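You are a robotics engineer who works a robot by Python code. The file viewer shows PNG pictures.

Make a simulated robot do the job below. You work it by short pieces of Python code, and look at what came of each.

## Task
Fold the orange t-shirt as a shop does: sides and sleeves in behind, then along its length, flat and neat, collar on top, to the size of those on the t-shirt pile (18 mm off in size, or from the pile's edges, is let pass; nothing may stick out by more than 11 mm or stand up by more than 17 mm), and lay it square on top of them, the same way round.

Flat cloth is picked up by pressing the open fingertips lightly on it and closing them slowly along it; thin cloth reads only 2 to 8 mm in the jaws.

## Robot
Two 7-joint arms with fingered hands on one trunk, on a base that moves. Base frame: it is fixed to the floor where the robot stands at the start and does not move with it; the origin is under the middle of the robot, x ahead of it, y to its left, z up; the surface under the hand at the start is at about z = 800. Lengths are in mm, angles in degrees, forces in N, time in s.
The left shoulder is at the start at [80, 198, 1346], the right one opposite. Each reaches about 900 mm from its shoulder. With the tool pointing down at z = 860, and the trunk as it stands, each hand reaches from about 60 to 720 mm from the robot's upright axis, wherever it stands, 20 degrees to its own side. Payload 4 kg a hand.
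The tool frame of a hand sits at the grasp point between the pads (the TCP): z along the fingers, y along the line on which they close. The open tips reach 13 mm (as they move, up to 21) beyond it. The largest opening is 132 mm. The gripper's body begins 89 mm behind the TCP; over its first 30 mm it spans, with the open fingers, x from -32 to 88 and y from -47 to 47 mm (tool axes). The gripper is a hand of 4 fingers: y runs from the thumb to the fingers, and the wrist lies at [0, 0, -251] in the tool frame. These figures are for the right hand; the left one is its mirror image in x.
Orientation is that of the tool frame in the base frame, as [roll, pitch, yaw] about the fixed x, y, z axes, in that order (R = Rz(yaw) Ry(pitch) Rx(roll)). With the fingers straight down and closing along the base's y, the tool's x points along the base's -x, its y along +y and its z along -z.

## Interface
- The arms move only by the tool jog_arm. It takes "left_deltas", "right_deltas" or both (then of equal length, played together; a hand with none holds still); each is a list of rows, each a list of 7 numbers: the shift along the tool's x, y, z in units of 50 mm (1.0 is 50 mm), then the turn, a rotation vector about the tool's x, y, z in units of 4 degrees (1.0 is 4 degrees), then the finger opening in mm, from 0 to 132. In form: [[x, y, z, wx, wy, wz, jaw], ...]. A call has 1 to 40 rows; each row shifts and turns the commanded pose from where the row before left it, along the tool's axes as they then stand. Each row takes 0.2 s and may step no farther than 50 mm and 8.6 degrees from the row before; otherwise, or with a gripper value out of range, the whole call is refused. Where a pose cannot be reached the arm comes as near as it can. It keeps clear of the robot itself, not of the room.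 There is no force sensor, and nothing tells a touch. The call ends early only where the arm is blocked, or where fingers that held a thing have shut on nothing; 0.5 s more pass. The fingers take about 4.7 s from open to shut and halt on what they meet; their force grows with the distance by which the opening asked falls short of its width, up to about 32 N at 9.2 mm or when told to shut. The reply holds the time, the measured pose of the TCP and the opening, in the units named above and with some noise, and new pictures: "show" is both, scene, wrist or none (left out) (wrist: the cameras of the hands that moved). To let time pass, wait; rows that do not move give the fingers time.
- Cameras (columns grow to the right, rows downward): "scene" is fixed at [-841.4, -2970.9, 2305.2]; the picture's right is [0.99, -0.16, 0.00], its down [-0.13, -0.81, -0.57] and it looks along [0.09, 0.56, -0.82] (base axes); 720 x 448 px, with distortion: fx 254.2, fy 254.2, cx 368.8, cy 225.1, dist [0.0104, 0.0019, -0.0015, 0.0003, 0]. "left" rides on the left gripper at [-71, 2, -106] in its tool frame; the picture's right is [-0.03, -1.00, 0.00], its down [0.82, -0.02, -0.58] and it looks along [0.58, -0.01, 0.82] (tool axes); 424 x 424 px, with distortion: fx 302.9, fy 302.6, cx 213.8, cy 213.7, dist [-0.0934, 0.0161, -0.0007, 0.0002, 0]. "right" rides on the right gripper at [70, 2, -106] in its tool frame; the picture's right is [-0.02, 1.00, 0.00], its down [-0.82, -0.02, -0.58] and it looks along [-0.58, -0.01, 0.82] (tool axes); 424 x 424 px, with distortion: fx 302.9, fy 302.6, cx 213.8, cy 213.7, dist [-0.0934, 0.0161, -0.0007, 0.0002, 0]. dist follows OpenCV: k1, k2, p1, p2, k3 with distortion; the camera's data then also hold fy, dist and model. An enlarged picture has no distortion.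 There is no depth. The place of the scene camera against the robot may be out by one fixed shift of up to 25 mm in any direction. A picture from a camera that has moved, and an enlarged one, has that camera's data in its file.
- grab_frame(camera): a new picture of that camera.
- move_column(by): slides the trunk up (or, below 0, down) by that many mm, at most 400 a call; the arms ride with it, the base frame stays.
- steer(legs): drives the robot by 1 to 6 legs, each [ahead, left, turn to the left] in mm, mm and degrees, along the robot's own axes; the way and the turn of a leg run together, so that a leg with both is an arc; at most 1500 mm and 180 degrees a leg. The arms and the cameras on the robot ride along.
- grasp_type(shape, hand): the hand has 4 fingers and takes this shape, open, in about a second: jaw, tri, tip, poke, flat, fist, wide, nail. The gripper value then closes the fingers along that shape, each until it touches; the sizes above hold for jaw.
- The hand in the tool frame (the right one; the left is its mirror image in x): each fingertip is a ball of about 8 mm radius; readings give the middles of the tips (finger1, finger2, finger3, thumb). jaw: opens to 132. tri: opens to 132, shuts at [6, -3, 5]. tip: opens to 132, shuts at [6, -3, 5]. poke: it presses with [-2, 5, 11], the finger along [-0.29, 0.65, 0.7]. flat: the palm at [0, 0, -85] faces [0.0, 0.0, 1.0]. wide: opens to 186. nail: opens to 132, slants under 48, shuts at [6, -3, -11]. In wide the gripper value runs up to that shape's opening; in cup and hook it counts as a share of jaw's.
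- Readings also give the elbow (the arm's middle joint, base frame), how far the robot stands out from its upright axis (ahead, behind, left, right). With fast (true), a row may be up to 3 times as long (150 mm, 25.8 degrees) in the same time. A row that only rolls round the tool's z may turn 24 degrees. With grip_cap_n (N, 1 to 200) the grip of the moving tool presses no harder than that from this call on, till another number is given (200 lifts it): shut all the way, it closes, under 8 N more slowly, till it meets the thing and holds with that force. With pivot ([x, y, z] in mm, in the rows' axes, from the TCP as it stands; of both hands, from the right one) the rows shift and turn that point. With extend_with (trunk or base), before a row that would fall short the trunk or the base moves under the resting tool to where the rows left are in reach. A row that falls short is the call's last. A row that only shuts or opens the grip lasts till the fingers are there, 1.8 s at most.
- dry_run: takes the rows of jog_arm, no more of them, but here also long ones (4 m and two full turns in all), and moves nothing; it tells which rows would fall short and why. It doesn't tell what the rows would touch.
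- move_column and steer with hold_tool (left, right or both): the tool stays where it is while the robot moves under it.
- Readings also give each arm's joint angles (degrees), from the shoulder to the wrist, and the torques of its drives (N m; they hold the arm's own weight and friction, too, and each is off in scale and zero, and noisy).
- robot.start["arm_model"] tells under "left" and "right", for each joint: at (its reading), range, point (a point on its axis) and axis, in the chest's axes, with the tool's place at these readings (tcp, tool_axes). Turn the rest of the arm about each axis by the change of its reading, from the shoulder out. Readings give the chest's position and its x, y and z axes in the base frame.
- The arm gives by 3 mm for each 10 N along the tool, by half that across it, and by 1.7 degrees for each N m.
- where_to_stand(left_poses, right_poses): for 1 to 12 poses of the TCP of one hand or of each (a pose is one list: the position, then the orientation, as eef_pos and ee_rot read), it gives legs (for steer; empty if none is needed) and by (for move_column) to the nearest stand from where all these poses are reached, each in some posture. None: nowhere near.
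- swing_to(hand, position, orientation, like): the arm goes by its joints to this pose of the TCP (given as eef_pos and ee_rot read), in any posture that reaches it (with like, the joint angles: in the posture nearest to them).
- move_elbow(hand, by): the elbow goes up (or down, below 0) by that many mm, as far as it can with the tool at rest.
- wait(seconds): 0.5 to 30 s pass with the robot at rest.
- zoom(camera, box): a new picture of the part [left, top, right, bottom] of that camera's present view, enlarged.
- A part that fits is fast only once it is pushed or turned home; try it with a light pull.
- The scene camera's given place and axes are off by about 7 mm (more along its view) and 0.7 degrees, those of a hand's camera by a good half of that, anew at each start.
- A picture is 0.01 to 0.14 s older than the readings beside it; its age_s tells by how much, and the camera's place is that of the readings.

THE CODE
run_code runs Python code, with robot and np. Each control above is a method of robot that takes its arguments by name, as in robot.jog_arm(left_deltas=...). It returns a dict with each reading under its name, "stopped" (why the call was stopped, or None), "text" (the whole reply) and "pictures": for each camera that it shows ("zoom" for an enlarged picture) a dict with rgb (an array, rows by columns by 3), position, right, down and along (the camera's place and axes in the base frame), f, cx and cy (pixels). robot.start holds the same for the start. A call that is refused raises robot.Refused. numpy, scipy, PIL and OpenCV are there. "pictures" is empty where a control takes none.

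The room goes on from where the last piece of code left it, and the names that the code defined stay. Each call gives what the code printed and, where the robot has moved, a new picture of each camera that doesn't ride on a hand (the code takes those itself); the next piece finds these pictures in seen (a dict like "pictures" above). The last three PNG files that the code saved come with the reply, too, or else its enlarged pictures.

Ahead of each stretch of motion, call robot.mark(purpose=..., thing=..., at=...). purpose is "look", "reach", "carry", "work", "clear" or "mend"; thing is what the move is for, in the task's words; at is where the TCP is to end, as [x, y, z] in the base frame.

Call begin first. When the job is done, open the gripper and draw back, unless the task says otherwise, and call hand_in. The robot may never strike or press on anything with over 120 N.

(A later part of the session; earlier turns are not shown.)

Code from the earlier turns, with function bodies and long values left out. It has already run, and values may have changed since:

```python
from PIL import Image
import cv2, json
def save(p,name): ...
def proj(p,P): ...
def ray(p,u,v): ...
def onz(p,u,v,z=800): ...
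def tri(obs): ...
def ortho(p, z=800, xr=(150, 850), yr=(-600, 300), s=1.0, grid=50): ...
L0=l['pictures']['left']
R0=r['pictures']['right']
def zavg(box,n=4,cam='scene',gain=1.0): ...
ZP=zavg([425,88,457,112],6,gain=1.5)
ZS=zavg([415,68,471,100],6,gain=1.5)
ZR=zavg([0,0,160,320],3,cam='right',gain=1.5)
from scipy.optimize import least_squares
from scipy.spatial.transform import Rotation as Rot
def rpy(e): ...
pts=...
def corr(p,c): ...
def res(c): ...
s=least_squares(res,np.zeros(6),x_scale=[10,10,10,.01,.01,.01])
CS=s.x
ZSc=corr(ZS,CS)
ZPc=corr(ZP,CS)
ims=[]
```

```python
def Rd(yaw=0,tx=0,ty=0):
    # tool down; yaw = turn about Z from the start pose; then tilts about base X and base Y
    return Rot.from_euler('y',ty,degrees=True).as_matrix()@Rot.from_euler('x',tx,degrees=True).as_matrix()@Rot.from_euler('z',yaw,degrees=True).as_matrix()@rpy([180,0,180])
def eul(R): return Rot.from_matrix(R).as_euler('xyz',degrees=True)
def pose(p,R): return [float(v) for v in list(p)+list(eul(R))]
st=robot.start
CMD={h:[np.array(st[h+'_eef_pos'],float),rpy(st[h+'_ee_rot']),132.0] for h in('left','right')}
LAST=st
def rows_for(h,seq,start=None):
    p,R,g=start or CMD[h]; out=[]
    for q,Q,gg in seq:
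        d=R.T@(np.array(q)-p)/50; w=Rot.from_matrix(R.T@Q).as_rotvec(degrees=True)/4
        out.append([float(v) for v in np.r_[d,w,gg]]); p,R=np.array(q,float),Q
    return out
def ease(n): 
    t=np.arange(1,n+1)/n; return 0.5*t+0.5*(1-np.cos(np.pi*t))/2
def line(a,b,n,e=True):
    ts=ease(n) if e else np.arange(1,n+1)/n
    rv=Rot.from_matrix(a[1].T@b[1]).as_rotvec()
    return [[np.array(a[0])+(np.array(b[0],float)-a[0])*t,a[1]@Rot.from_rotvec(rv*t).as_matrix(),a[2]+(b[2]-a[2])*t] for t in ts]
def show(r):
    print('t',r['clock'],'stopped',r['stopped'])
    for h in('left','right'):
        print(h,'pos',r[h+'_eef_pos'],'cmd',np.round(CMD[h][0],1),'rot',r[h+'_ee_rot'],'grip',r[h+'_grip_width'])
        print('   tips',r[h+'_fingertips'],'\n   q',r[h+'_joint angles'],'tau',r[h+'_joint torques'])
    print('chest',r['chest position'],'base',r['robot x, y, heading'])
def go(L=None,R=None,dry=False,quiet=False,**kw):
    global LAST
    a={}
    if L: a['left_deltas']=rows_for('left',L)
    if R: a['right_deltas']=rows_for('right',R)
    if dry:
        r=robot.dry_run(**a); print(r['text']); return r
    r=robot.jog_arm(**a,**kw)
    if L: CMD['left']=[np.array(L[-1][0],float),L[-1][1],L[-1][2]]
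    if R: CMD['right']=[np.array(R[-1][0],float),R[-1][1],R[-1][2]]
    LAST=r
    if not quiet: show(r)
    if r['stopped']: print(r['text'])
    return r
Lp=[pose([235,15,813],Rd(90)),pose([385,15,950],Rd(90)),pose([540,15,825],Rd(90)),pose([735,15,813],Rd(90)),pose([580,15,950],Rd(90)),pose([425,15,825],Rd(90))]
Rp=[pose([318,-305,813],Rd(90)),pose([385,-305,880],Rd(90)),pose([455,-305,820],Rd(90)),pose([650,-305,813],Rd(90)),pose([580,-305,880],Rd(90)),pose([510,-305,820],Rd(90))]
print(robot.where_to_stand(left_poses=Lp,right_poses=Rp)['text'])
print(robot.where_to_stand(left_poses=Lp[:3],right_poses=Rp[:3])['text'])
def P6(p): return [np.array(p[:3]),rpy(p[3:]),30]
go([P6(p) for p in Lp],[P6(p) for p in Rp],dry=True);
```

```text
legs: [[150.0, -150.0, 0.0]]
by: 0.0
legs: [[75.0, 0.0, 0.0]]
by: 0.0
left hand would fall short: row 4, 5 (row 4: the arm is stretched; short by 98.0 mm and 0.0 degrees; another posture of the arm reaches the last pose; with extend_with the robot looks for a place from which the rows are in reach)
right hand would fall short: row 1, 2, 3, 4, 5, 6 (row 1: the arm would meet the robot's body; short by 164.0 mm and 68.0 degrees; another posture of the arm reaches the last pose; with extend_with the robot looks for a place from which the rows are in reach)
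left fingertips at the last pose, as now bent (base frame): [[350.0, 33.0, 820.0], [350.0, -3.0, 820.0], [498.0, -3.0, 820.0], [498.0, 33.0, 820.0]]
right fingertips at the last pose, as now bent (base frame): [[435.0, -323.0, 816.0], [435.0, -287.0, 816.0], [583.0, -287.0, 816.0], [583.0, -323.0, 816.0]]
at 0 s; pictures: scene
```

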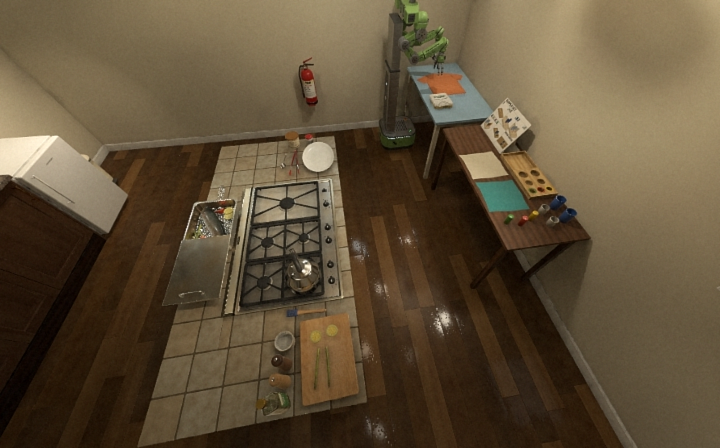

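```python
AM=st['arm_model']
def fk(h,q,pts=False):
    m=AM[h]; R=np.eye(3); t=np.zeros(3); P=[]
    for i in range(7):
        a=np.array(m['axis'][i]); a=a/np.linalg.norm(a); c=np.array(m['point'][i])
        P.append(R@c+t)
        Ri=Rot.from_rotvec(a*np.radians(q[i]-m['at'][i])).as_matrix()
        t=R@(c-Ri@c)+t; R=R@Ri
    p=R@np.array(m['tcp'])+t; Q=R@np.array(m['tool_axes']).T
    return (p,Q,np.array(P)) if pts else (p,Q)
def ik(h,p,R,q0,chest):
    lo,hi=np.array(AM[h]['range']).T
    def f(q):
        a,A=fk(h,q); return np.r_[a+chest-p,Rot.from_matrix(A.T@R).as_rotvec(degrees=True)*4,0.01*(q-q0)]
    s=least_squares(f,np.clip(q0,lo+.01,hi-.01),bounds=(lo,hi),max_nfev=60); r=f(s.x)
    return s.x,np.linalg.norm(r[:3]),np.linalg.norm(r[3:6])/4
Z=zavg([365,0,505,165],2,gain=1.6); Image.fromarray(Z['rgb']).resize((1440,900),Image.BICUBIC).save('room.png')
for yaw in (90,-90,45,-45,30,60):
    print('yaw',yaw)
    go(None,[[np.array([318,-305,860]),Rd(yaw),30],[np.array([318,-305,813]),Rd(yaw),30]],dry=True)
```

```text
yaw 90
right hand would fall short: row 1, 2 (row 1: the arm would meet the robot's body; short by 135.0 mm and 69.0 degrees; another posture of the arm reaches the last pose; with extend_with the robot looks for a place from which the rows are in reach)
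right fingertips at the last pose, as now bent (base frame): [[243.0, -323.0, 808.0], [243.0, -287.0, 808.0], [391.0, -287.0, 809.0], [391.0, -323.0, 809.0]]
yaw -90
right hand would fall short: row 1, 2 (row 1: the arm would meet the robot's body; short by 133.0 mm and 68.0 degrees; another posture of the arm reaches the last pose; with extend_with the robot looks for a place from which the rows are in reach)
right fingertips at the last pose, as now bent (base frame): [[391.0, -287.0, 809.0], [391.0, -323.0, 809.0], [243.0, -323.0, 808.0], [243.0, -287.0, 808.0]]
yaw 45
right hand would fall short: row 1, 2 (row 1: the arm would meet the robot's body; short by 134.0 mm and 34.0 degrees; another posture of the arm reaches the last pose; with extend_with the robot looks for a place from which the rows are in reach)
right fingertips at the last pose, as now bent (base frame): [[252.0, -265.0, 808.0], [278.0, -240.0, 808.0], [383.0, -344.0, 809.0], [357.0, -370.0, 809.0]]
yaw -45
right hand would fall short: row 1, 2 (row 1: the arm would meet the robot's body; short by 134.0 mm and 34.0 degrees; another posture of the arm reaches the last pose; with extend_with the robot looks for a place from which the rows are in reach)
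right fingertips at the last pose, as now bent (base frame): [[357.0, -240.0, 809.0], [383.0, -265.0, 809.0], [278.0, -370.0, 808.0], [252.0, -344.0, 808.0]]
yaw 30
right hand would fall short: row 1, 2 (row 1: the arm would meet the robot's body; short by 134.0 mm and 23.0 degrees; another posture of the arm reaches the last pose; with extend_with the robot looks for a place from which the rows are in reach)
right fingertips at the last pose, as now bent (base frame): [[265.0, -250.0, 808.0], [296.0, -232.0, 808.0], [370.0, -360.0, 809.0], [339.0, -378.0, 809.0]]
yaw 60
right hand would fall short: row 1, 2 (row 1: the arm would meet the robot's body; short by 135.0 mm and 46.0 degrees; another posture of the arm reaches the last pose; with extend_with the robot looks for a place from which the rows are in reach)
right fingertips at the last pose, as now bent (base frame): [[244.0, -283.0, 808.0], [262.0, -252.0, 808.0], [391.0, -326.0, 809.0], [373.0, -357.0, 809.0]]
at 0 s; pictures: scene, room.png
```

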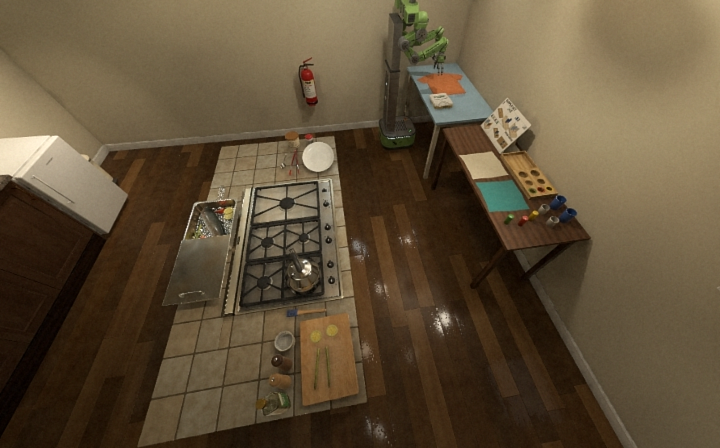

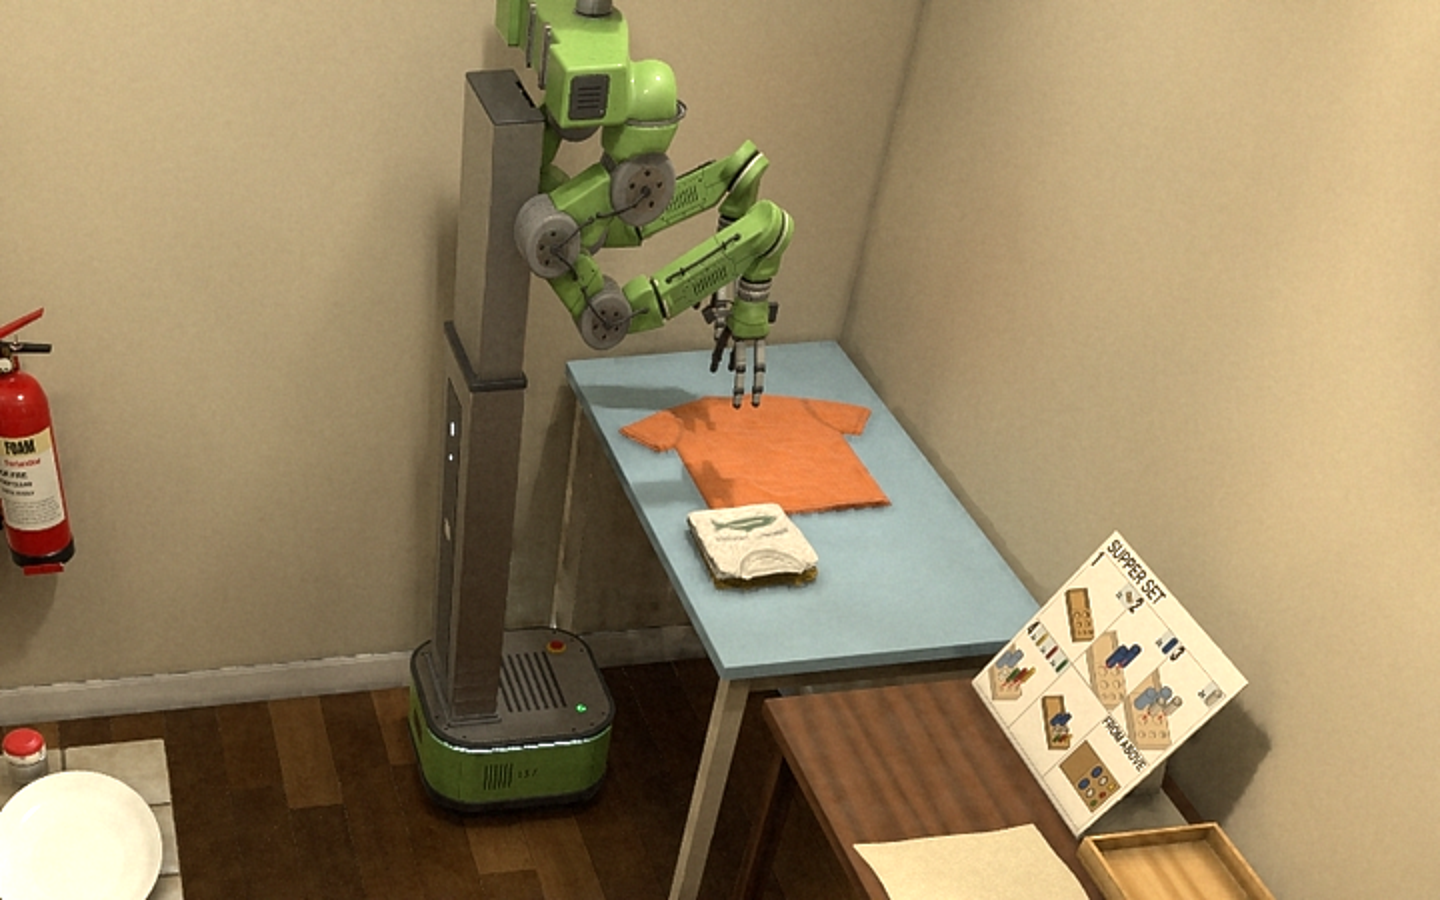

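```python
BASE=np.array([0.,0.,0.,0.])  # x,y,heading,trunk dz  (present)
def equiv(seq,b):
    Rz=Rot.from_euler('z',BASE[2]-b[2],degrees=True).as_matrix()
    return [[Rz@(np.array(p,float)-[b[0],b[1],b[3]])+[BASE[0],BASE[1],BASE[3]],Rz@R,g] for p,R,g in seq]
def dry(L,R,b):
    a={}
    if L: a['left_deltas']=rows_for('left',equiv(L,b))
    if R: a['right_deltas']=rows_for('right',equiv(R,b))
    t=robot.dry_run(**a)['text']
    return ' | '.join(x[:200] for x in t.split('\n') if 'fingertips' not in x)
def ridgeR(xaxis,lean=0):
    # tool x along the ridge, fingers as near straight down as may be, then rolled about the ridge by lean
    x=np.array(xaxis,float); x/=np.linalg.norm(x)
    z=np.array([0,0,-1.]); z=z-x*(x@z); z/=np.linalg.norm(z)
    R=np.column_stack([x,np.cross(z,x),z])
    return R@Rot.from_euler('x',lean,degrees=True).as_matrix()
def foldpath(p0,xf,ridge,phis,sgn,lean=0,k=1.0):
    out=[]
    s=abs(p0[0]-xf)
    for ph in phis:
        Ry=Rot.from_euler('y',sgn*ph,degrees=True).as_matrix()
        rd=Ry@np.array(ridge); rd[2]*=0.7
        p=np.array([xf-sgn*s*np.cos(np.radians(ph)),p0[1],p0[2]+k*s*np.sin(np.radians(ph))])
        out.append([p,ridgeR(rd,lean*ph/180),0])
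    return out
phis=[0,30,60,90,120,150,170]
Ln=foldpath([240,18,813],384,[.507,-.862,0],phis,1,k=.9); Rn=foldpath([322,-305,813],384,[0,-1,0],phis,1)
Lf=foldpath([727,18,813],583,[-.507,-.862,0],phis,-1,k=.9); Rf=foldpath([645,-305,813],583,[0,-1,0],phis,-1)
up=lambda s:[[s[0][0]+[0,0,60],s[0][1],30]]+s
for b in ([0,-150,0,0],[0,-100,0,0],[50,-150,0,0],[50,-100,0,0],[0,-200,0,0]):
    print('near',b,dry(up(Ln),up(Rn),b))
for b in ([100,-150,0,0],[150,-150,0,0],[100,-150,0,-100],[50,-150,0,-150],[150,-100,0,0]):
    print('far',b,dry(up(Lf),up(Rf),b))
```

```text
near [0, -150, 0, 0] every row is in reach
near [0, -100, 0, 0] every row is in reach
near [50, -150, 0, 0] every row is in reach
near [50, -100, 0, 0] every row is in reach
near [0, -200, 0, 0] left hand would fall short: row 1, 2 (row 1: the arm would meet the robot's body; short by 3.0 mm and 2.0 degrees; another posture of the arm reaches the last pose; with extend_with the robot looks fo
far [100, -150, 0, 0] every row is in reach
far [150, -150, 0, 0] every row is in reach
far [100, -150, 0, -100] left hand would fall short: row 6, 7 (row 6: joint 3, 6 at its end (1 is at the shoulder); short by 70.0 mm and 15.0 degrees; another posture of the arm reaches the last pose; with extend_with the rob
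far [50, -150, 0, -150] left hand would fall short: row 6, 7, 8 (row 6: joint 3, 6 at its end (1 is at the shoulder); short by 64.0 mm and 14.0 degrees; another posture of the arm reaches the last pose; with extend_with the 
far [150, -100, 0, 0] every row is in reach
at 0 s; pictures: scene
```

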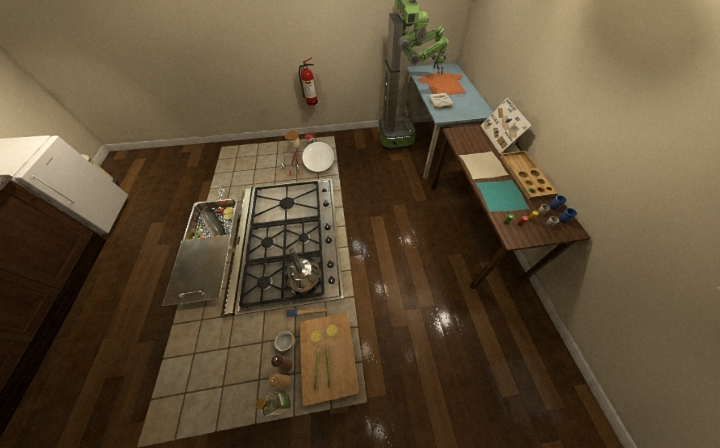

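```python
for b in ([100,-100,0,0],[100,-130,0,0],[80,-130,0,0],[90,-80,0,0],[110,-60,0,0]):
    print('near',b,dry(up(Ln),up(Rn),b)[:170])
    print('far',b,dry(up(Lf),up(Rf),b)[:170])
def stageC(x):
    return [[np.array([x,-85-235*np.cos(np.radians(ph)),815+200*np.sin(np.radians(ph))]),Rd(0,tx=-ph/180*25),0] for ph in (0,30,60,90,120,150,175)]
for b in ([100,-130,0,0],[100,0,0,0],[150,100,0,0],[100,150,-20,0],[100,100,-30,0],[100,50,-30,0],[50,150,-30,0]):
    print('C Lfar',b,dry(up(stageC(560)),up(stageC(410)),b))
for b in ([100,-130,0,0],[150,-300,0,0],[150,-300,30,0],[150,-250,45,0]):
    print('C Lnear',b,dry(up(stageC(410)),up(stageC(560)),b))
```

```text
near [100, -100, 0, 0] left hand would fall short: row 4, 5 (row 4: joint 2, 6 at its end (1 is at the shoulder); short by 23.0 mm and 4.0 degrees; another posture of the arm reaches the last p
far [100, -100, 0, 0] every row is in reach
near [100, -130, 0, 0] left hand would fall short: row 4, 5 (row 4: joint 2, 6 at its end (1 is at the shoulder); short by 23.0 mm and 4.0 degrees; another posture of the arm reaches the last p
far [100, -130, 0, 0] every row is in reach
near [80, -130, 0, 0] left hand would fall short: row 4 (row 4: joint 2, 6 at its end (1 is at the shoulder); short by 11.0 mm and 2.0 degrees; another posture of the arm reaches the last pose
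far [80, -130, 0, 0] every row is in reach
near [90, -80, 0, 0] left hand would fall short: row 4 (row 4: joint 2, 6 at its end (1 is at the shoulder); short by 11.0 mm and 2.0 degrees; another posture of the arm reaches the last pose
far [90, -80, 0, 0] every row is in reach
near [110, -60, 0, 0] left hand would fall short: row 4 (row 4: joint 2, 6 at its end (1 is at the shoulder); short by 17.0 mm and 3.0 degrees; another posture of the arm reaches the last pose
far [110, -60, 0, 0] every row is in reach
C Lfar [100, -130, 0, 0] left hand would fall short: row 8 (row 8: the arm would meet the other arm; short by 34.0 mm and 1.0 degrees; another posture of the arm reaches the last pose; with extend_with the robot looks for a p | right hand would fall short: row 5, 6, 7, 8 (row 5: joint 3, 6 at its end (1 is at the shoulder); short by 121.0 mm and 5.0 degrees; the last pose is in reach with the trunk moved by -200.0 mm; with e
C Lfar [100, 0, 0, 0] left hand would fall short: row 1, 2, 3 (row 1: the arm would meet the other arm; short by 65.0 mm and 0.0 degrees; another posture of the arm reaches the last pose; with extend_with the robot looks f | right hand would fall short: row 1, 5, 6, 7, 8 (row 1: the arm would meet the robot's body; short by 140.0 mm and 0.0 degrees; another posture of the arm reaches the last pose; with extend_with the ro
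C Lfar [150, 100, 0, 0] left hand would fall short: row 1, 2, 3 (row 1: the arm would meet the other arm; short by 254.0 mm and 0.0 degrees; another posture of the arm reaches the last pose; with extend_with the robot looks  | right hand would fall short: row 1, 4, 5, 6, 7, 8 (row 1: the arm would meet the robot's body; short by 236.0 mm and 0.0 degrees; another posture of the arm reaches the last pose; with extend_with the
C Lfar [100, 150, -20, 0] left hand would fall short: row 1, 2, 3 (row 1: the arm is stretched; short by 93.0 mm and 4.0 degrees; another posture of the arm reaches the last pose; with extend_with the robot looks for a place f | right hand would fall short: row 1, 2, 3, 4, 5, 6, 7, 8 (row 1: the arm would meet the robot's body; short by 172.0 mm and 15.0 degrees; another posture of the arm reaches the last pose; with extend_w
C Lfar [100, 100, -30, 0] left hand would fall short: row 1, 2, 3 (row 1: the arm is stretched; short by 13.0 mm and 1.0 degrees; another posture of the arm reaches the last pose; with extend_with the robot looks for a place f | right hand would fall short: row 5, 7, 8 (row 5: joint 3, 6 at its end (1 is at the shoulder); short by 11.0 mm and 0.0 degrees; another posture of the arm reaches the last pose; with extend_with the 
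C Lfar [100, 50, -30, 0] right hand would fall short: row 5, 6, 7, 8 (row 5: joint 3, 6 at its end (1 is at the shoulder); short by 31.0 mm and 1.0 degrees; no clear posture reaches the last pose from here; it does with the b
C Lfar [50, 150, -30, 0] left hand would fall short: row 1, 2, 3 (row 1: the arm is stretched; short by 78.0 mm and 6.0 degrees; another posture of the arm reaches the last pose; with extend_with the robot looks for a place f | right hand would fall short: row 7, 8 (row 7: the arm would meet the other arm; short by 42.0 mm and 1.0 degrees; another posture of the arm reaches the last pose; with extend_with the robot looks for
C Lnear [100, -130, 0, 0] left hand would fall short: row 1, 6, 7 (row 1: the arm would meet the other arm; short by 79.0 mm and 0.0 degrees; another posture of the arm reaches the last pose; with extend_with the robot looks f | right hand would fall short: row 3, 7, 8 (row 3: the arm would meet the other arm; short by 95.0 mm and 4.0 degrees; no clear posture reaches the last pose from here; it does with the base 141.0 mm ah
C Lnear [150, -300, 0, 0] left hand would fall short: row 5, 6, 7, 8 (row 5: joint 2, 6 at its end (1 is at the shoulder); short by 99.0 mm and 4.0 degrees; another posture of the arm reaches the last pose; with extend_with th | right hand would fall short: row 5, 6, 7, 8 (row 5: the arm would meet the other arm; short by 23.0 mm and 1.0 degrees; no clear posture reaches the last pose from here; it does with the base 0.0 mm a
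C Lnear [150, -300, 30, 0] left hand would fall short: row 1, 2, 5, 6, 7, 8 (row 1: the arm would meet the other arm; short by 14.0 mm and 1.0 degrees; another posture of the arm reaches the last pose; with extend_with the robo | right hand would fall short: row 3, 5, 7, 8 (row 3: the arm would meet the other arm; short by 92.0 mm and 4.0 degrees; no clear posture reaches the last pose from here; it does with the base 0.0 mm a
C Lnear [150, -250, 45, 0] left hand would fall short: row 1, 2, 6 (row 1: the arm would meet the other arm; short by 144.0 mm and 16.0 degrees; another posture of the arm reaches the last pose; with extend_with the robot looks | right hand would fall short: row 1, 5, 6, 7, 8 (row 1: the arm would meet the robot's body; short by 175.0 mm and 37.0 degrees; the last pose is in reach with the trunk moved by -150.0 mm; with extend
at 0 s; pictures: scene
```

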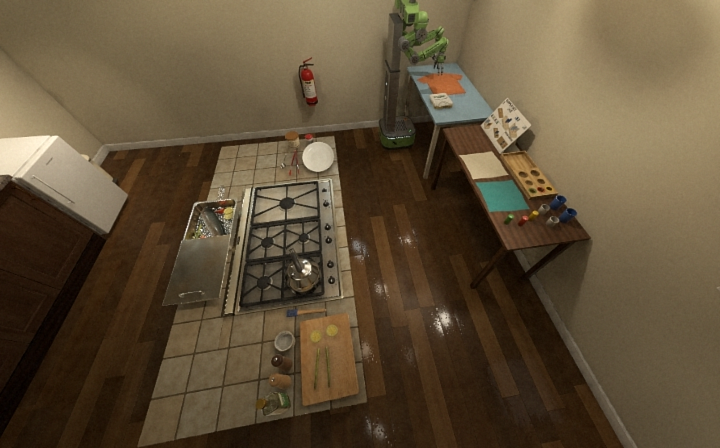

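```python
g=robot.grab_frame(camera='left'); print(g.keys()); print(g['text'])
for b in ([80,-130,0,30],[70,-130,0,10],[60,-130,0,0],[70,-130,0,0],[90,-130,0,40]):
    print('near',b,dry(up(Ln),up(Rn),b)[:170])
    print('far',b,dry(up(Lf),up(Rf),b)[:170])
```

```text
dict_keys(['stopped', 'text', 'taken', 'pictures'])
taken
near [80, -130, 0, 30] every row is in reach
far [80, -130, 0, 30] every row is in reach
near [70, -130, 0, 10] every row is in reach
far [70, -130, 0, 10] every row is in reach
near [60, -130, 0, 0] every row is in reach
far [60, -130, 0, 0] left hand would fall short: row 2 (row 2: the arm is stretched; short by 9.0 mm and 0.0 degrees; another posture of the arm reaches the last pose; with extend_with the ro
near [70, -130, 0, 0] every row is in reach
far [70, -130, 0, 0] every row is in reach
near [90, -130, 0, 40] every row is in reach
far [90, -130, 0, 40] every row is in reach
at 0 s; pictures: scene
```

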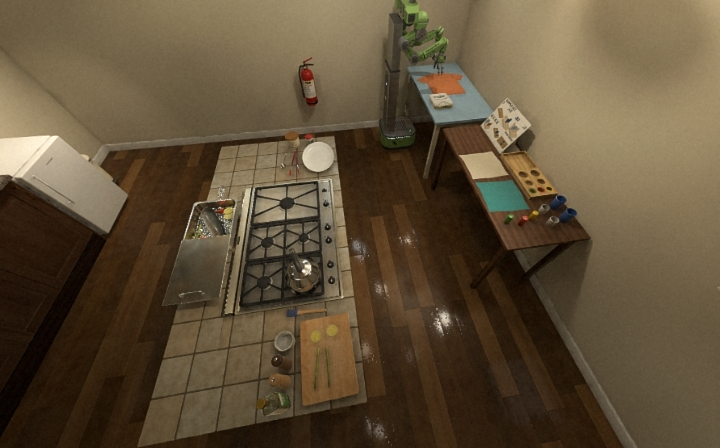

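```python
def sync(r,hands=('left','right')):
    global LAST
    LAST=r
    for h in hands:
        CMD[h][0]=np.array(r[h+'_eef_pos'],float); CMD[h][1]=rpy(r[h+'_ee_rot'])
    ax=np.array(r['chest axes']); c=r['chest position']
    BASE[:]=[c[0]-1.1,c[1]+.3,np.degrees(np.arctan2(ax[0][1],ax[0][0])),c[2]-1346]
def cam(h,n=2,gain=1.0):
    ims=[]
    for i in range(n):
        p=robot.grab_frame(camera=h)['pictures'][h]; ims.append(p['rgb'].astype(float))
    p=dict(p); p['rgb']=np.clip(np.mean(ims,0)*gain,0,255).astype(np.uint8); return p
def two(a,b,name='w.png',s=2):
    im=np.hstack([a['rgb'],b['rgb']]); Image.fromarray(im).resize((im.shape[1]*s,im.shape[0]*s),Image.BICUBIC).save(name)
robot.mark(purpose='reach',thing='orange t-shirt, near sleeve and hem corner',at=[240,18,813])
r=robot.steer(legs=[[78,-130,0]]); sync(r); show(r); print(BASE)
L1=cam('left'); R1=cam('right'); two(L1,R1)
Image.fromarray(np.hstack([ortho(L1,802),ortho(R1,802)])).save('o2.png')
```

```text
t 1.9 stopped None
left pos [460.3, -53.2, 998.5] cmd [460.3 -53.2 998.5] rot [179.9, -0.2, 180.0] grip 132.0
   tips [[-18.3, 73.7, 4.5], [18.2, 74.9, 4.8], [18.4, -73.9, 5.6], [-18.3, -74.5, 5.3]] 
   q [-22.1, -43.7, 93.6, 67.1, 109.3, 160.1, -138.6] tau [0.13, 5.02, 10.2, 7.33, -0.12, -0.04, 0.01]
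right pos [413.6, -327.3, 998.1] cmd [ 413.6 -327.3  998.1] rot [179.9, -0.2, 180.0] grip 132.0
   tips [[17.6, 74.3, 4.6], [-17.9, 74.2, 5.3], [-18.2, -73.5, 5.1], [18.3, -74.0, 5.0]] 
   q [0.2, -61.8, 91.8, 88.0, 105.8, 163.9, 15.5] tau [0.14, 1.65, 10.39, 6.54, 0.06, 0.15, -0.05]
chest [81.1, -129.4, 1346.0] base [77.3, -125.6, 0.3]
[ 8.00000000e+01 -1.29100000e+02 -5.72957793e-03  0.00000000e+00]
at 2 s; pictures: scene, w.png, o2.png
```

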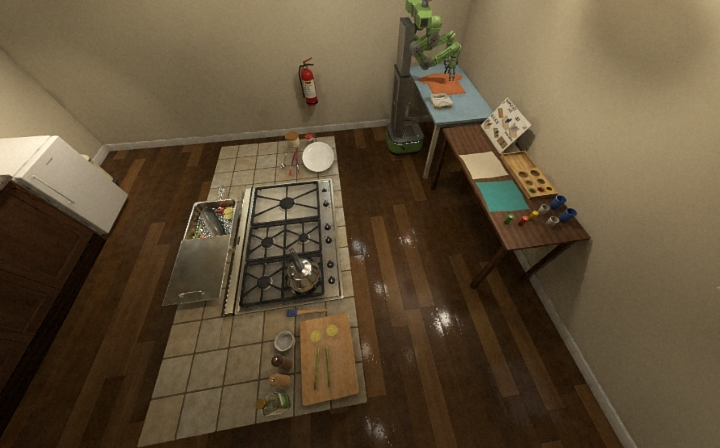

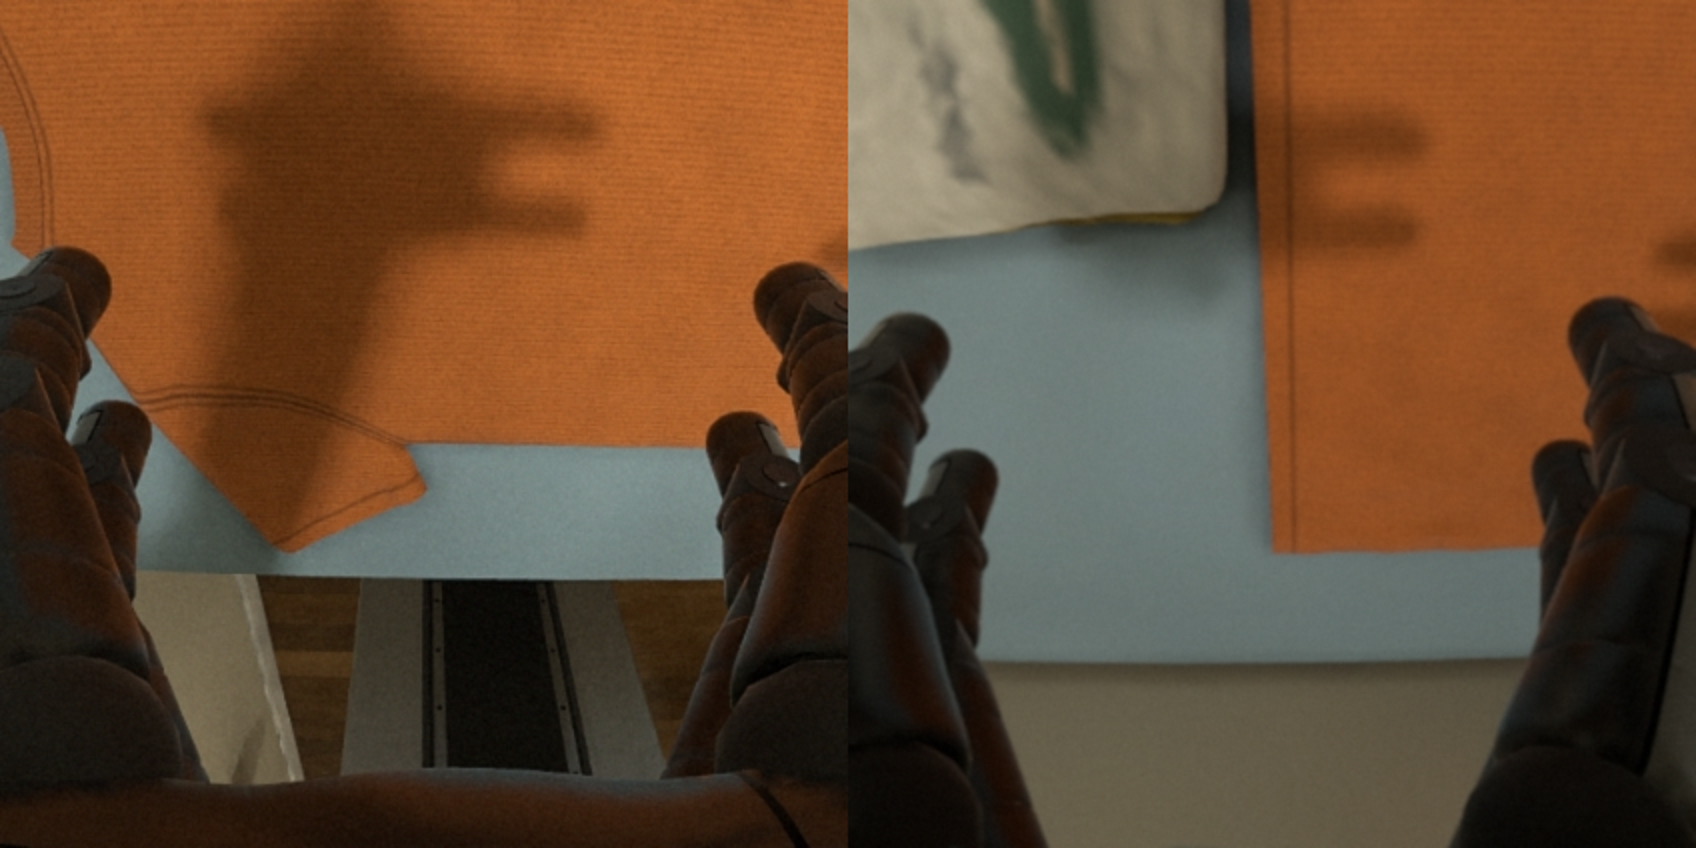

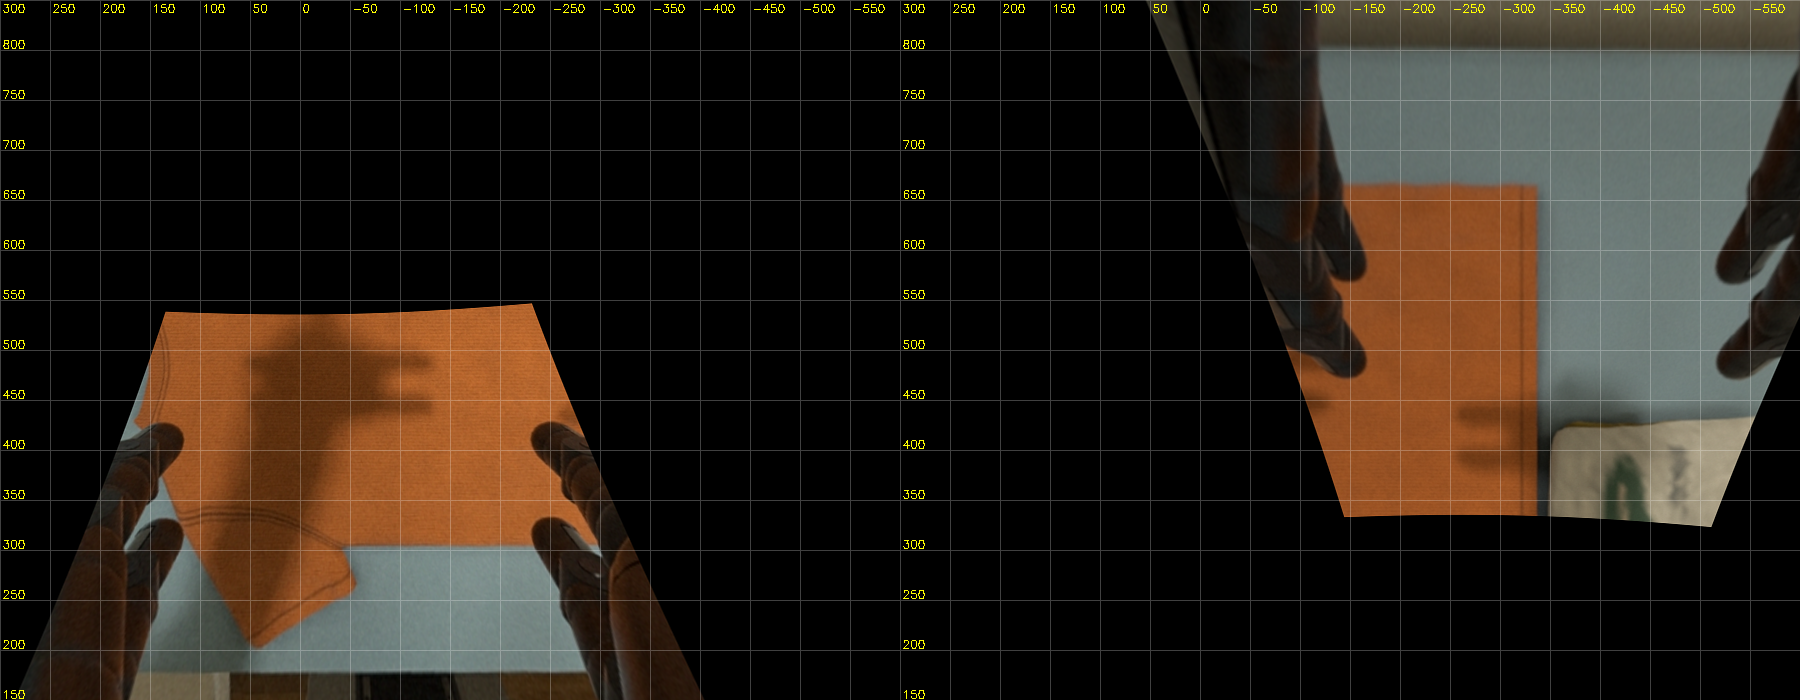

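```python
from scipy import ndimage as ndi
def hp(im,s=6):
    g=im.astype(float); g=np.log(g+5)
    return ndi.gaussian_filter(g,(1,1,0))-ndi.gaussian_filter(g,(s,s,0))
def zscan(a,b,xr,yr,zs):
    sc=[]
    for z in zs:
        A=hp(ortho(a,z,xr,yr,1.5,0))[8:-8,8:-8];B=hp(ortho(b,z,xr,yr,1.5,0))[8:-8,8:-8]
        sc.append((A*B).sum()/np.sqrt((A*A).sum()*(B*B).sum()))
    i=int(np.argmax(sc)); return zs[i],round(sc[i],2)
zs=np.arange(790,815,.5)
print('armhole seam',zscan(L0,L1,(315,355),(-20,90),zs))
print('sleeve tip',zscan(L0,L1,(190,250),(0,80),zs))
print('sleeve corner',zscan(L0,L1,(245,312),(-70,-20),zs))
print('table edge',zscan(L0,L1,(160,195),(-80,20),zs))
print('far hem',zscan(R0,R1,(630,690),(-360,-280),zs))
print('hem',zscan(R0,R1,(450,600),(-350,-300),zs))
print('pile print',zscan(R0,R1,(335,372),(-415,-370),np.arange(825,860,.5)))
for a,b,uv in ((L0,L1,[(150,249),(300,251)]),):
    pass
def edge_rows(p,cols,r0,r1):
    out=[]
    for c in cols:
        g=p['rgb'][r0:r1,c-4:c+5].astype(float).mean(1)[:,2]; d=np.abs(np.diff(g)); i=np.argmax(d); w=d[i-2:i+3]
        out.append((c,r0+(np.arange(i-2,i+3)+.5)@w/w.sum()))
    return out
e0=edge_rows(L0,[190,230,270,320],240,262); e1=edge_rows(L1,[160,200,250,300],280,300)
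for z in (796,800,804): print(z,[onz(L0,u,v,z)[:2].round(1) for u,v in e0],[onz(L1,u,v,z)[:2].round(1) for u,v in e1])
```

```text
armhole seam (np.float64(806.5), np.float64(0.68))
sleeve tip (np.float64(801.5), np.float64(0.69))
sleeve corner (np.float64(800.5), np.float64(0.83))
table edge (np.float64(790.0), np.float64(0.84))
far hem (np.float64(805.5), np.float64(0.81))
hem (np.float64(805.0), np.float64(0.89))
pile print (np.float64(859.5), np.float64(0.28))
796 [array([171.2, 103.3]), array([171. ,  48.6]), array([171.5,  -6.6]), array([171.2, -77.1])] [array([170.6,  22.9]), array([171.1, -38.3]), array([ 170.9, -114.8]), array([ 171.3, -192.4])]
800 [array([174.9, 103. ]), array([174.7,  49. ]), array([175.1,  -5.5]), array([174.9, -75.1])] [array([175.3,  22. ]), array([175.8, -38.4]), array([ 175.6, -114. ]), array([ 176. , -190.6])]
804 [array([178.5, 102.7]), array([178.3,  49.3]), array([178.7,  -4.4]), array([178.5, -73. ])] [array([180.,  21.]), array([180.5, -38.6]), array([ 180.3, -113.1]), array([ 180.6, -188.8])]
at 2 s; pictures: none, as the robot has not moved
```

```python
robot.mark(purpose='reach',thing='orange t-shirt, near sleeve and hem corner',at=[240,20,813])
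RL=ridgeR([.507,-.862,0]); RR=ridgeR([0,-1,0])
L=line(CMD['left'],[np.array([240.5,19.6,840]),RL,34],20); R=line(CMD['right'],[np.array([321,-304,840]),RR,32],20)
print(dry(L,R,BASE))
r=go(L,R)
L2=cam('left',gain=1.3); R2=cam('right',gain=1.3); two(L2,R2)
Z=zavg([415,68,471,100],2,gain=1.5); Image.fromarray(Z['rgb']).resize((1440,900),Image.BICUBIC).save('zs.png')
```

```text
every row is in reach
t 6.4 stopped None
left pos [238.4, 21.5, 840.3] cmd [240.5  19.6 840. ] rot [-179.9, -0.1, -59.6] grip 31.8
   tips [[-17.6, 23.7, 4.9], [18.2, 23.9, 5.5], [17.7, -24.6, 4.9], [-19.0, -25.1, 6.0]] 
   q [-31.8, -51.9, 11.7, 137.7, 139.0, 120.1, 21.2] tau [-0.31, -3.81, 2.85, 8.22, -0.04, -0.13, 0.05]
right pos [319.3, -301.6, 841.2] cmd [ 321. -304.  840.] rot [180.0, -0.2, -89.7] grip 32.1
   tips [[17.9, 23.0, 5.5], [-17.8, 22.9, 5.6], [-18.2, -22.5, 5.2], [18.0, -22.8, 5.2]] 
   q [-8.2, -65.6, 56.4, 104.1, 140.7, 116.7, -31.2] tau [0.84, -1.65, 6.95, 7.36, 0.07, -0.02, 0.01]
chest [77.6, -126.3, 1343.0] base [77.2, -125.4, 0.3]
at 6 s; pictures: scene, w.png, zs.png
```

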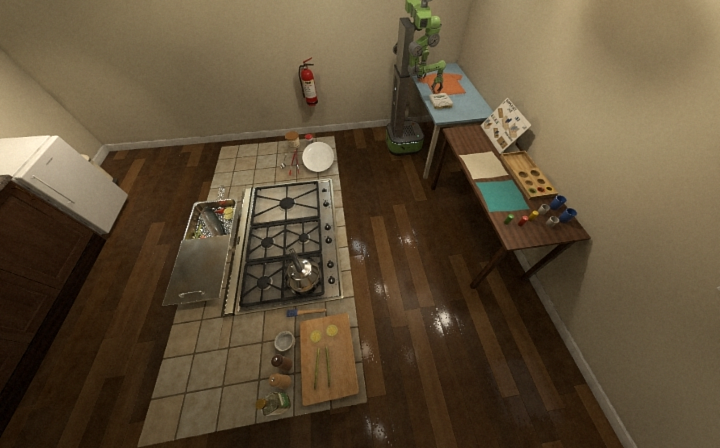

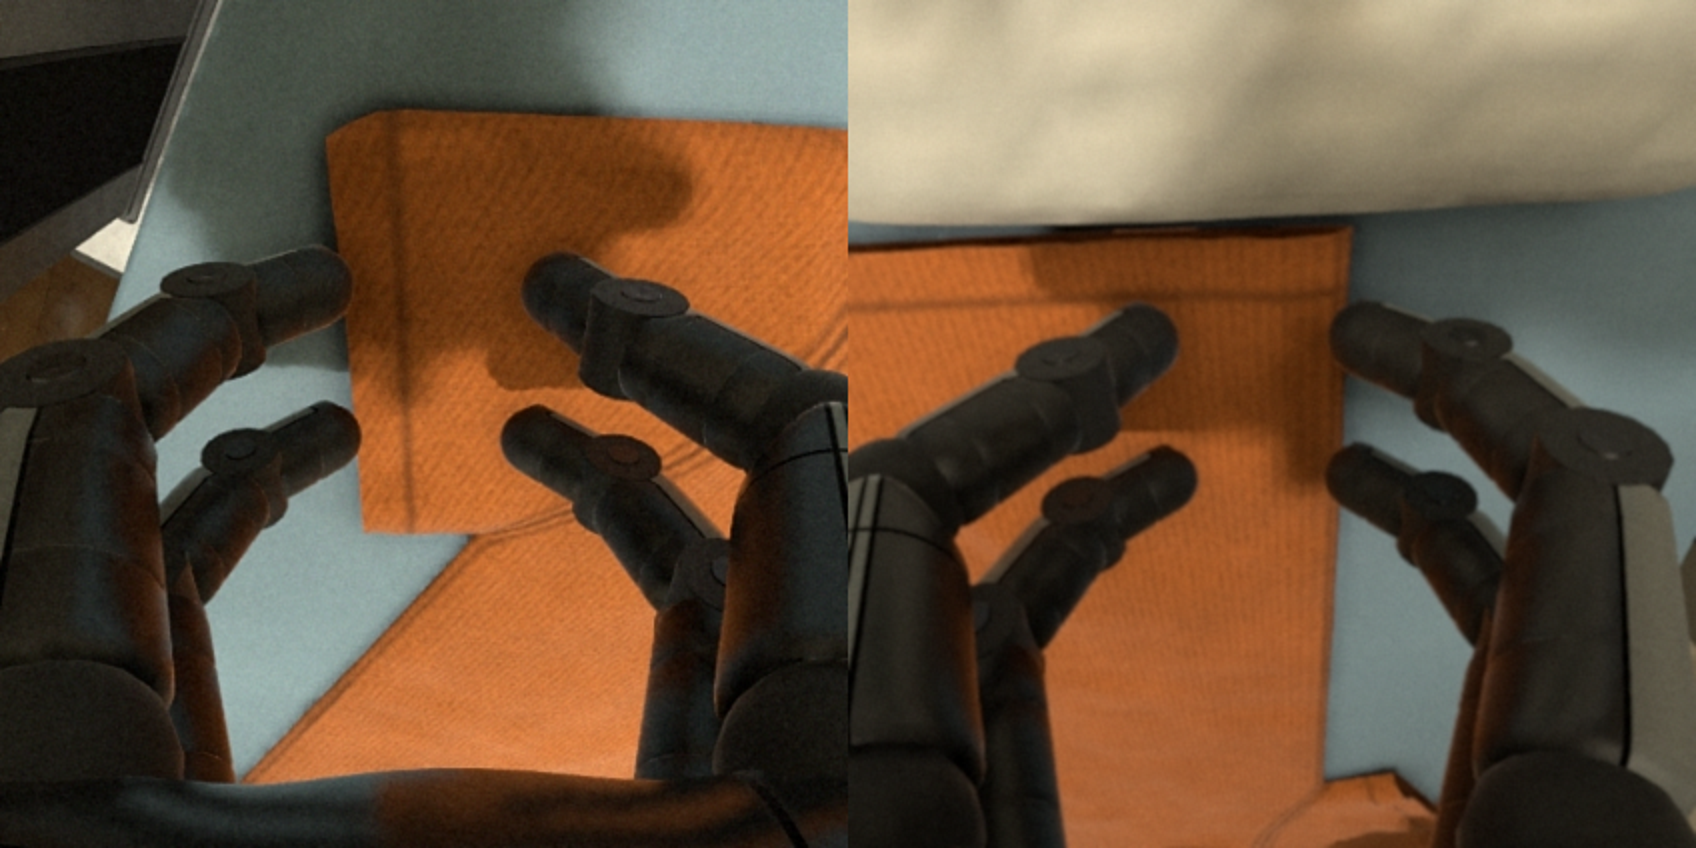

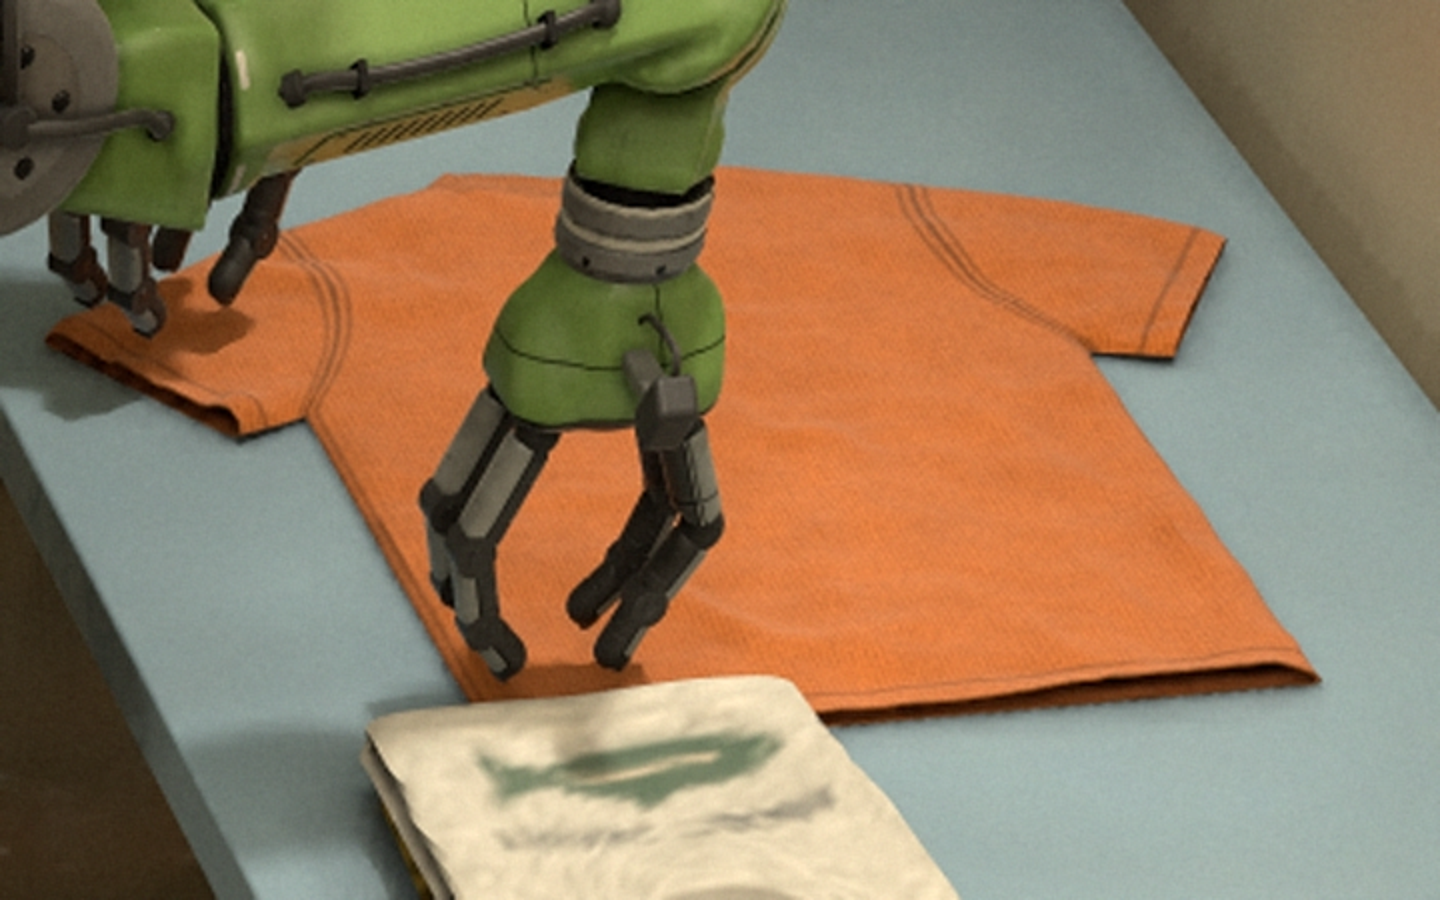

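```python
zs=np.arange(790,815,.5)
print('L tip',zscan(L0,L2,(190,250),(45,90),zs),'L corner',zscan(L0,L2,(245,300),(-70,-35),zs), 'table edge',zscan(L0,L2,(160,192),(40,80),zs))
print('R hem',zscan(R0,R2,(290,370),(-340,-308),zs))
print('sleeve tip',tri([(L0,235,235),(L2,163.5,67)]),'\ncorner',tri([(L0,323,198),(L2,182,265)]),'\narmpit',tri([(L0,318,168),(L2,236,268),(R2,238,390)]))
print('hem corner',tri([(R0,67,64),(R2,253,113)]))
for z in (797,800,803):
    print(z,'edge',[onz(L2,u,v,z)[:2].round(1) for u,v in [(110,2),(82,78),(56,152)]],'hem',onz(R2,253,113,z).round(1),onz(R2,245,205,z).round(1),'cuff',onz(L2,163.5,67,z).round(1),onz(L2,175,185,z).round(1))
def tips(r,h):
    return np.array(r[h+'_eef_pos'])+np.array(r[h+'_fingertips'])@rpy(r[h+'_ee_rot']).T
print(tips(r,'left').round(1),tips(r,'right').round(1))
def overlay(p,P,rad=3):
    q=dict(p); im=p['rgb'].copy()
    for x in P:
        u,v=proj(p,np.array(x)); cv2.circle(im,(int(round(float(u))),int(round(float(v)))),rad,(0,255,0),1)
    q['rgb']=im; return q
def low(T,z=802): T=T.copy(); T[:,2]=z; return T
two(overlay(L2,np.r_[tips(r,'left'),low(tips(r,'left'))]),overlay(R2,np.r_[tips(r,'right'),low(tips(r,'right'))]))
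```

```text
L tip (np.float64(812.5), np.float64(-0.03)) L corner (np.float64(792.0), np.float64(0.37)) table edge (np.float64(802.0), np.float64(0.11))
R hem (np.float64(794.5), np.float64(0.47))
sleeve tip (array([192.46441325,  45.32722456, 787.35764088]), [np.float64(2.79558600928256), np.float64(2.795586009282571)]) 
corner (array([260.38972217, -58.56419333, 796.54193643]), [np.float64(1.6157139908987654), np.float64(1.6157139908987677)]) 
armpit (array([297.58377119, -41.73222602, 798.1385504 ]), [np.float64(3.7367323892761446), np.float64(4.2262212910695895), np.float64(3.3286586449721383)])
hem corner (array([ 299.54358573, -331.26027396,  813.38598422]), [np.float64(0.09567109943119677), np.float64(0.09567109943116682)])
797 edge [array([162. ,  61.9]), array([162.3,  26.4]), array([162.1, -17.6])] hem [ 297.6 -326.4  797. ] [ 299.7 -271.6  797. ] cuff [193.3  50.2 797. ] [227.   -2.2 797. ]
800 edge [array([162.8,  62.4]), array([163. ,  27.5]), array([162.9, -15.6])] hem [ 298.  -327.3  800. ] [ 300.  -273.5  800. ] cuff [193.4  50.9 800. ] [ 2.264e+02 -5.000e-01  8.000e+02]
803 edge [array([163.6,  62.8]), array([163.8,  28.7]), array([163.6, -13.6])] hem [ 298.4 -328.2  803. ] [ 300.4 -275.5  803. ] cuff [193.6  51.5 803. ] [225.9   1.2 803. ]
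[[209.1  24.7 835.3]
 [227.   -6.3 834.8]
 [268.6  18.7 835.5]
 [250.4  50.6 834.3]] [[ 296.4 -319.6  835.8]
 [ 296.3 -283.9  835.5]
 [ 341.7 -283.3  835.9]
 [ 342.2 -319.5  836.1]]
at 6 s; pictures: w.png
```

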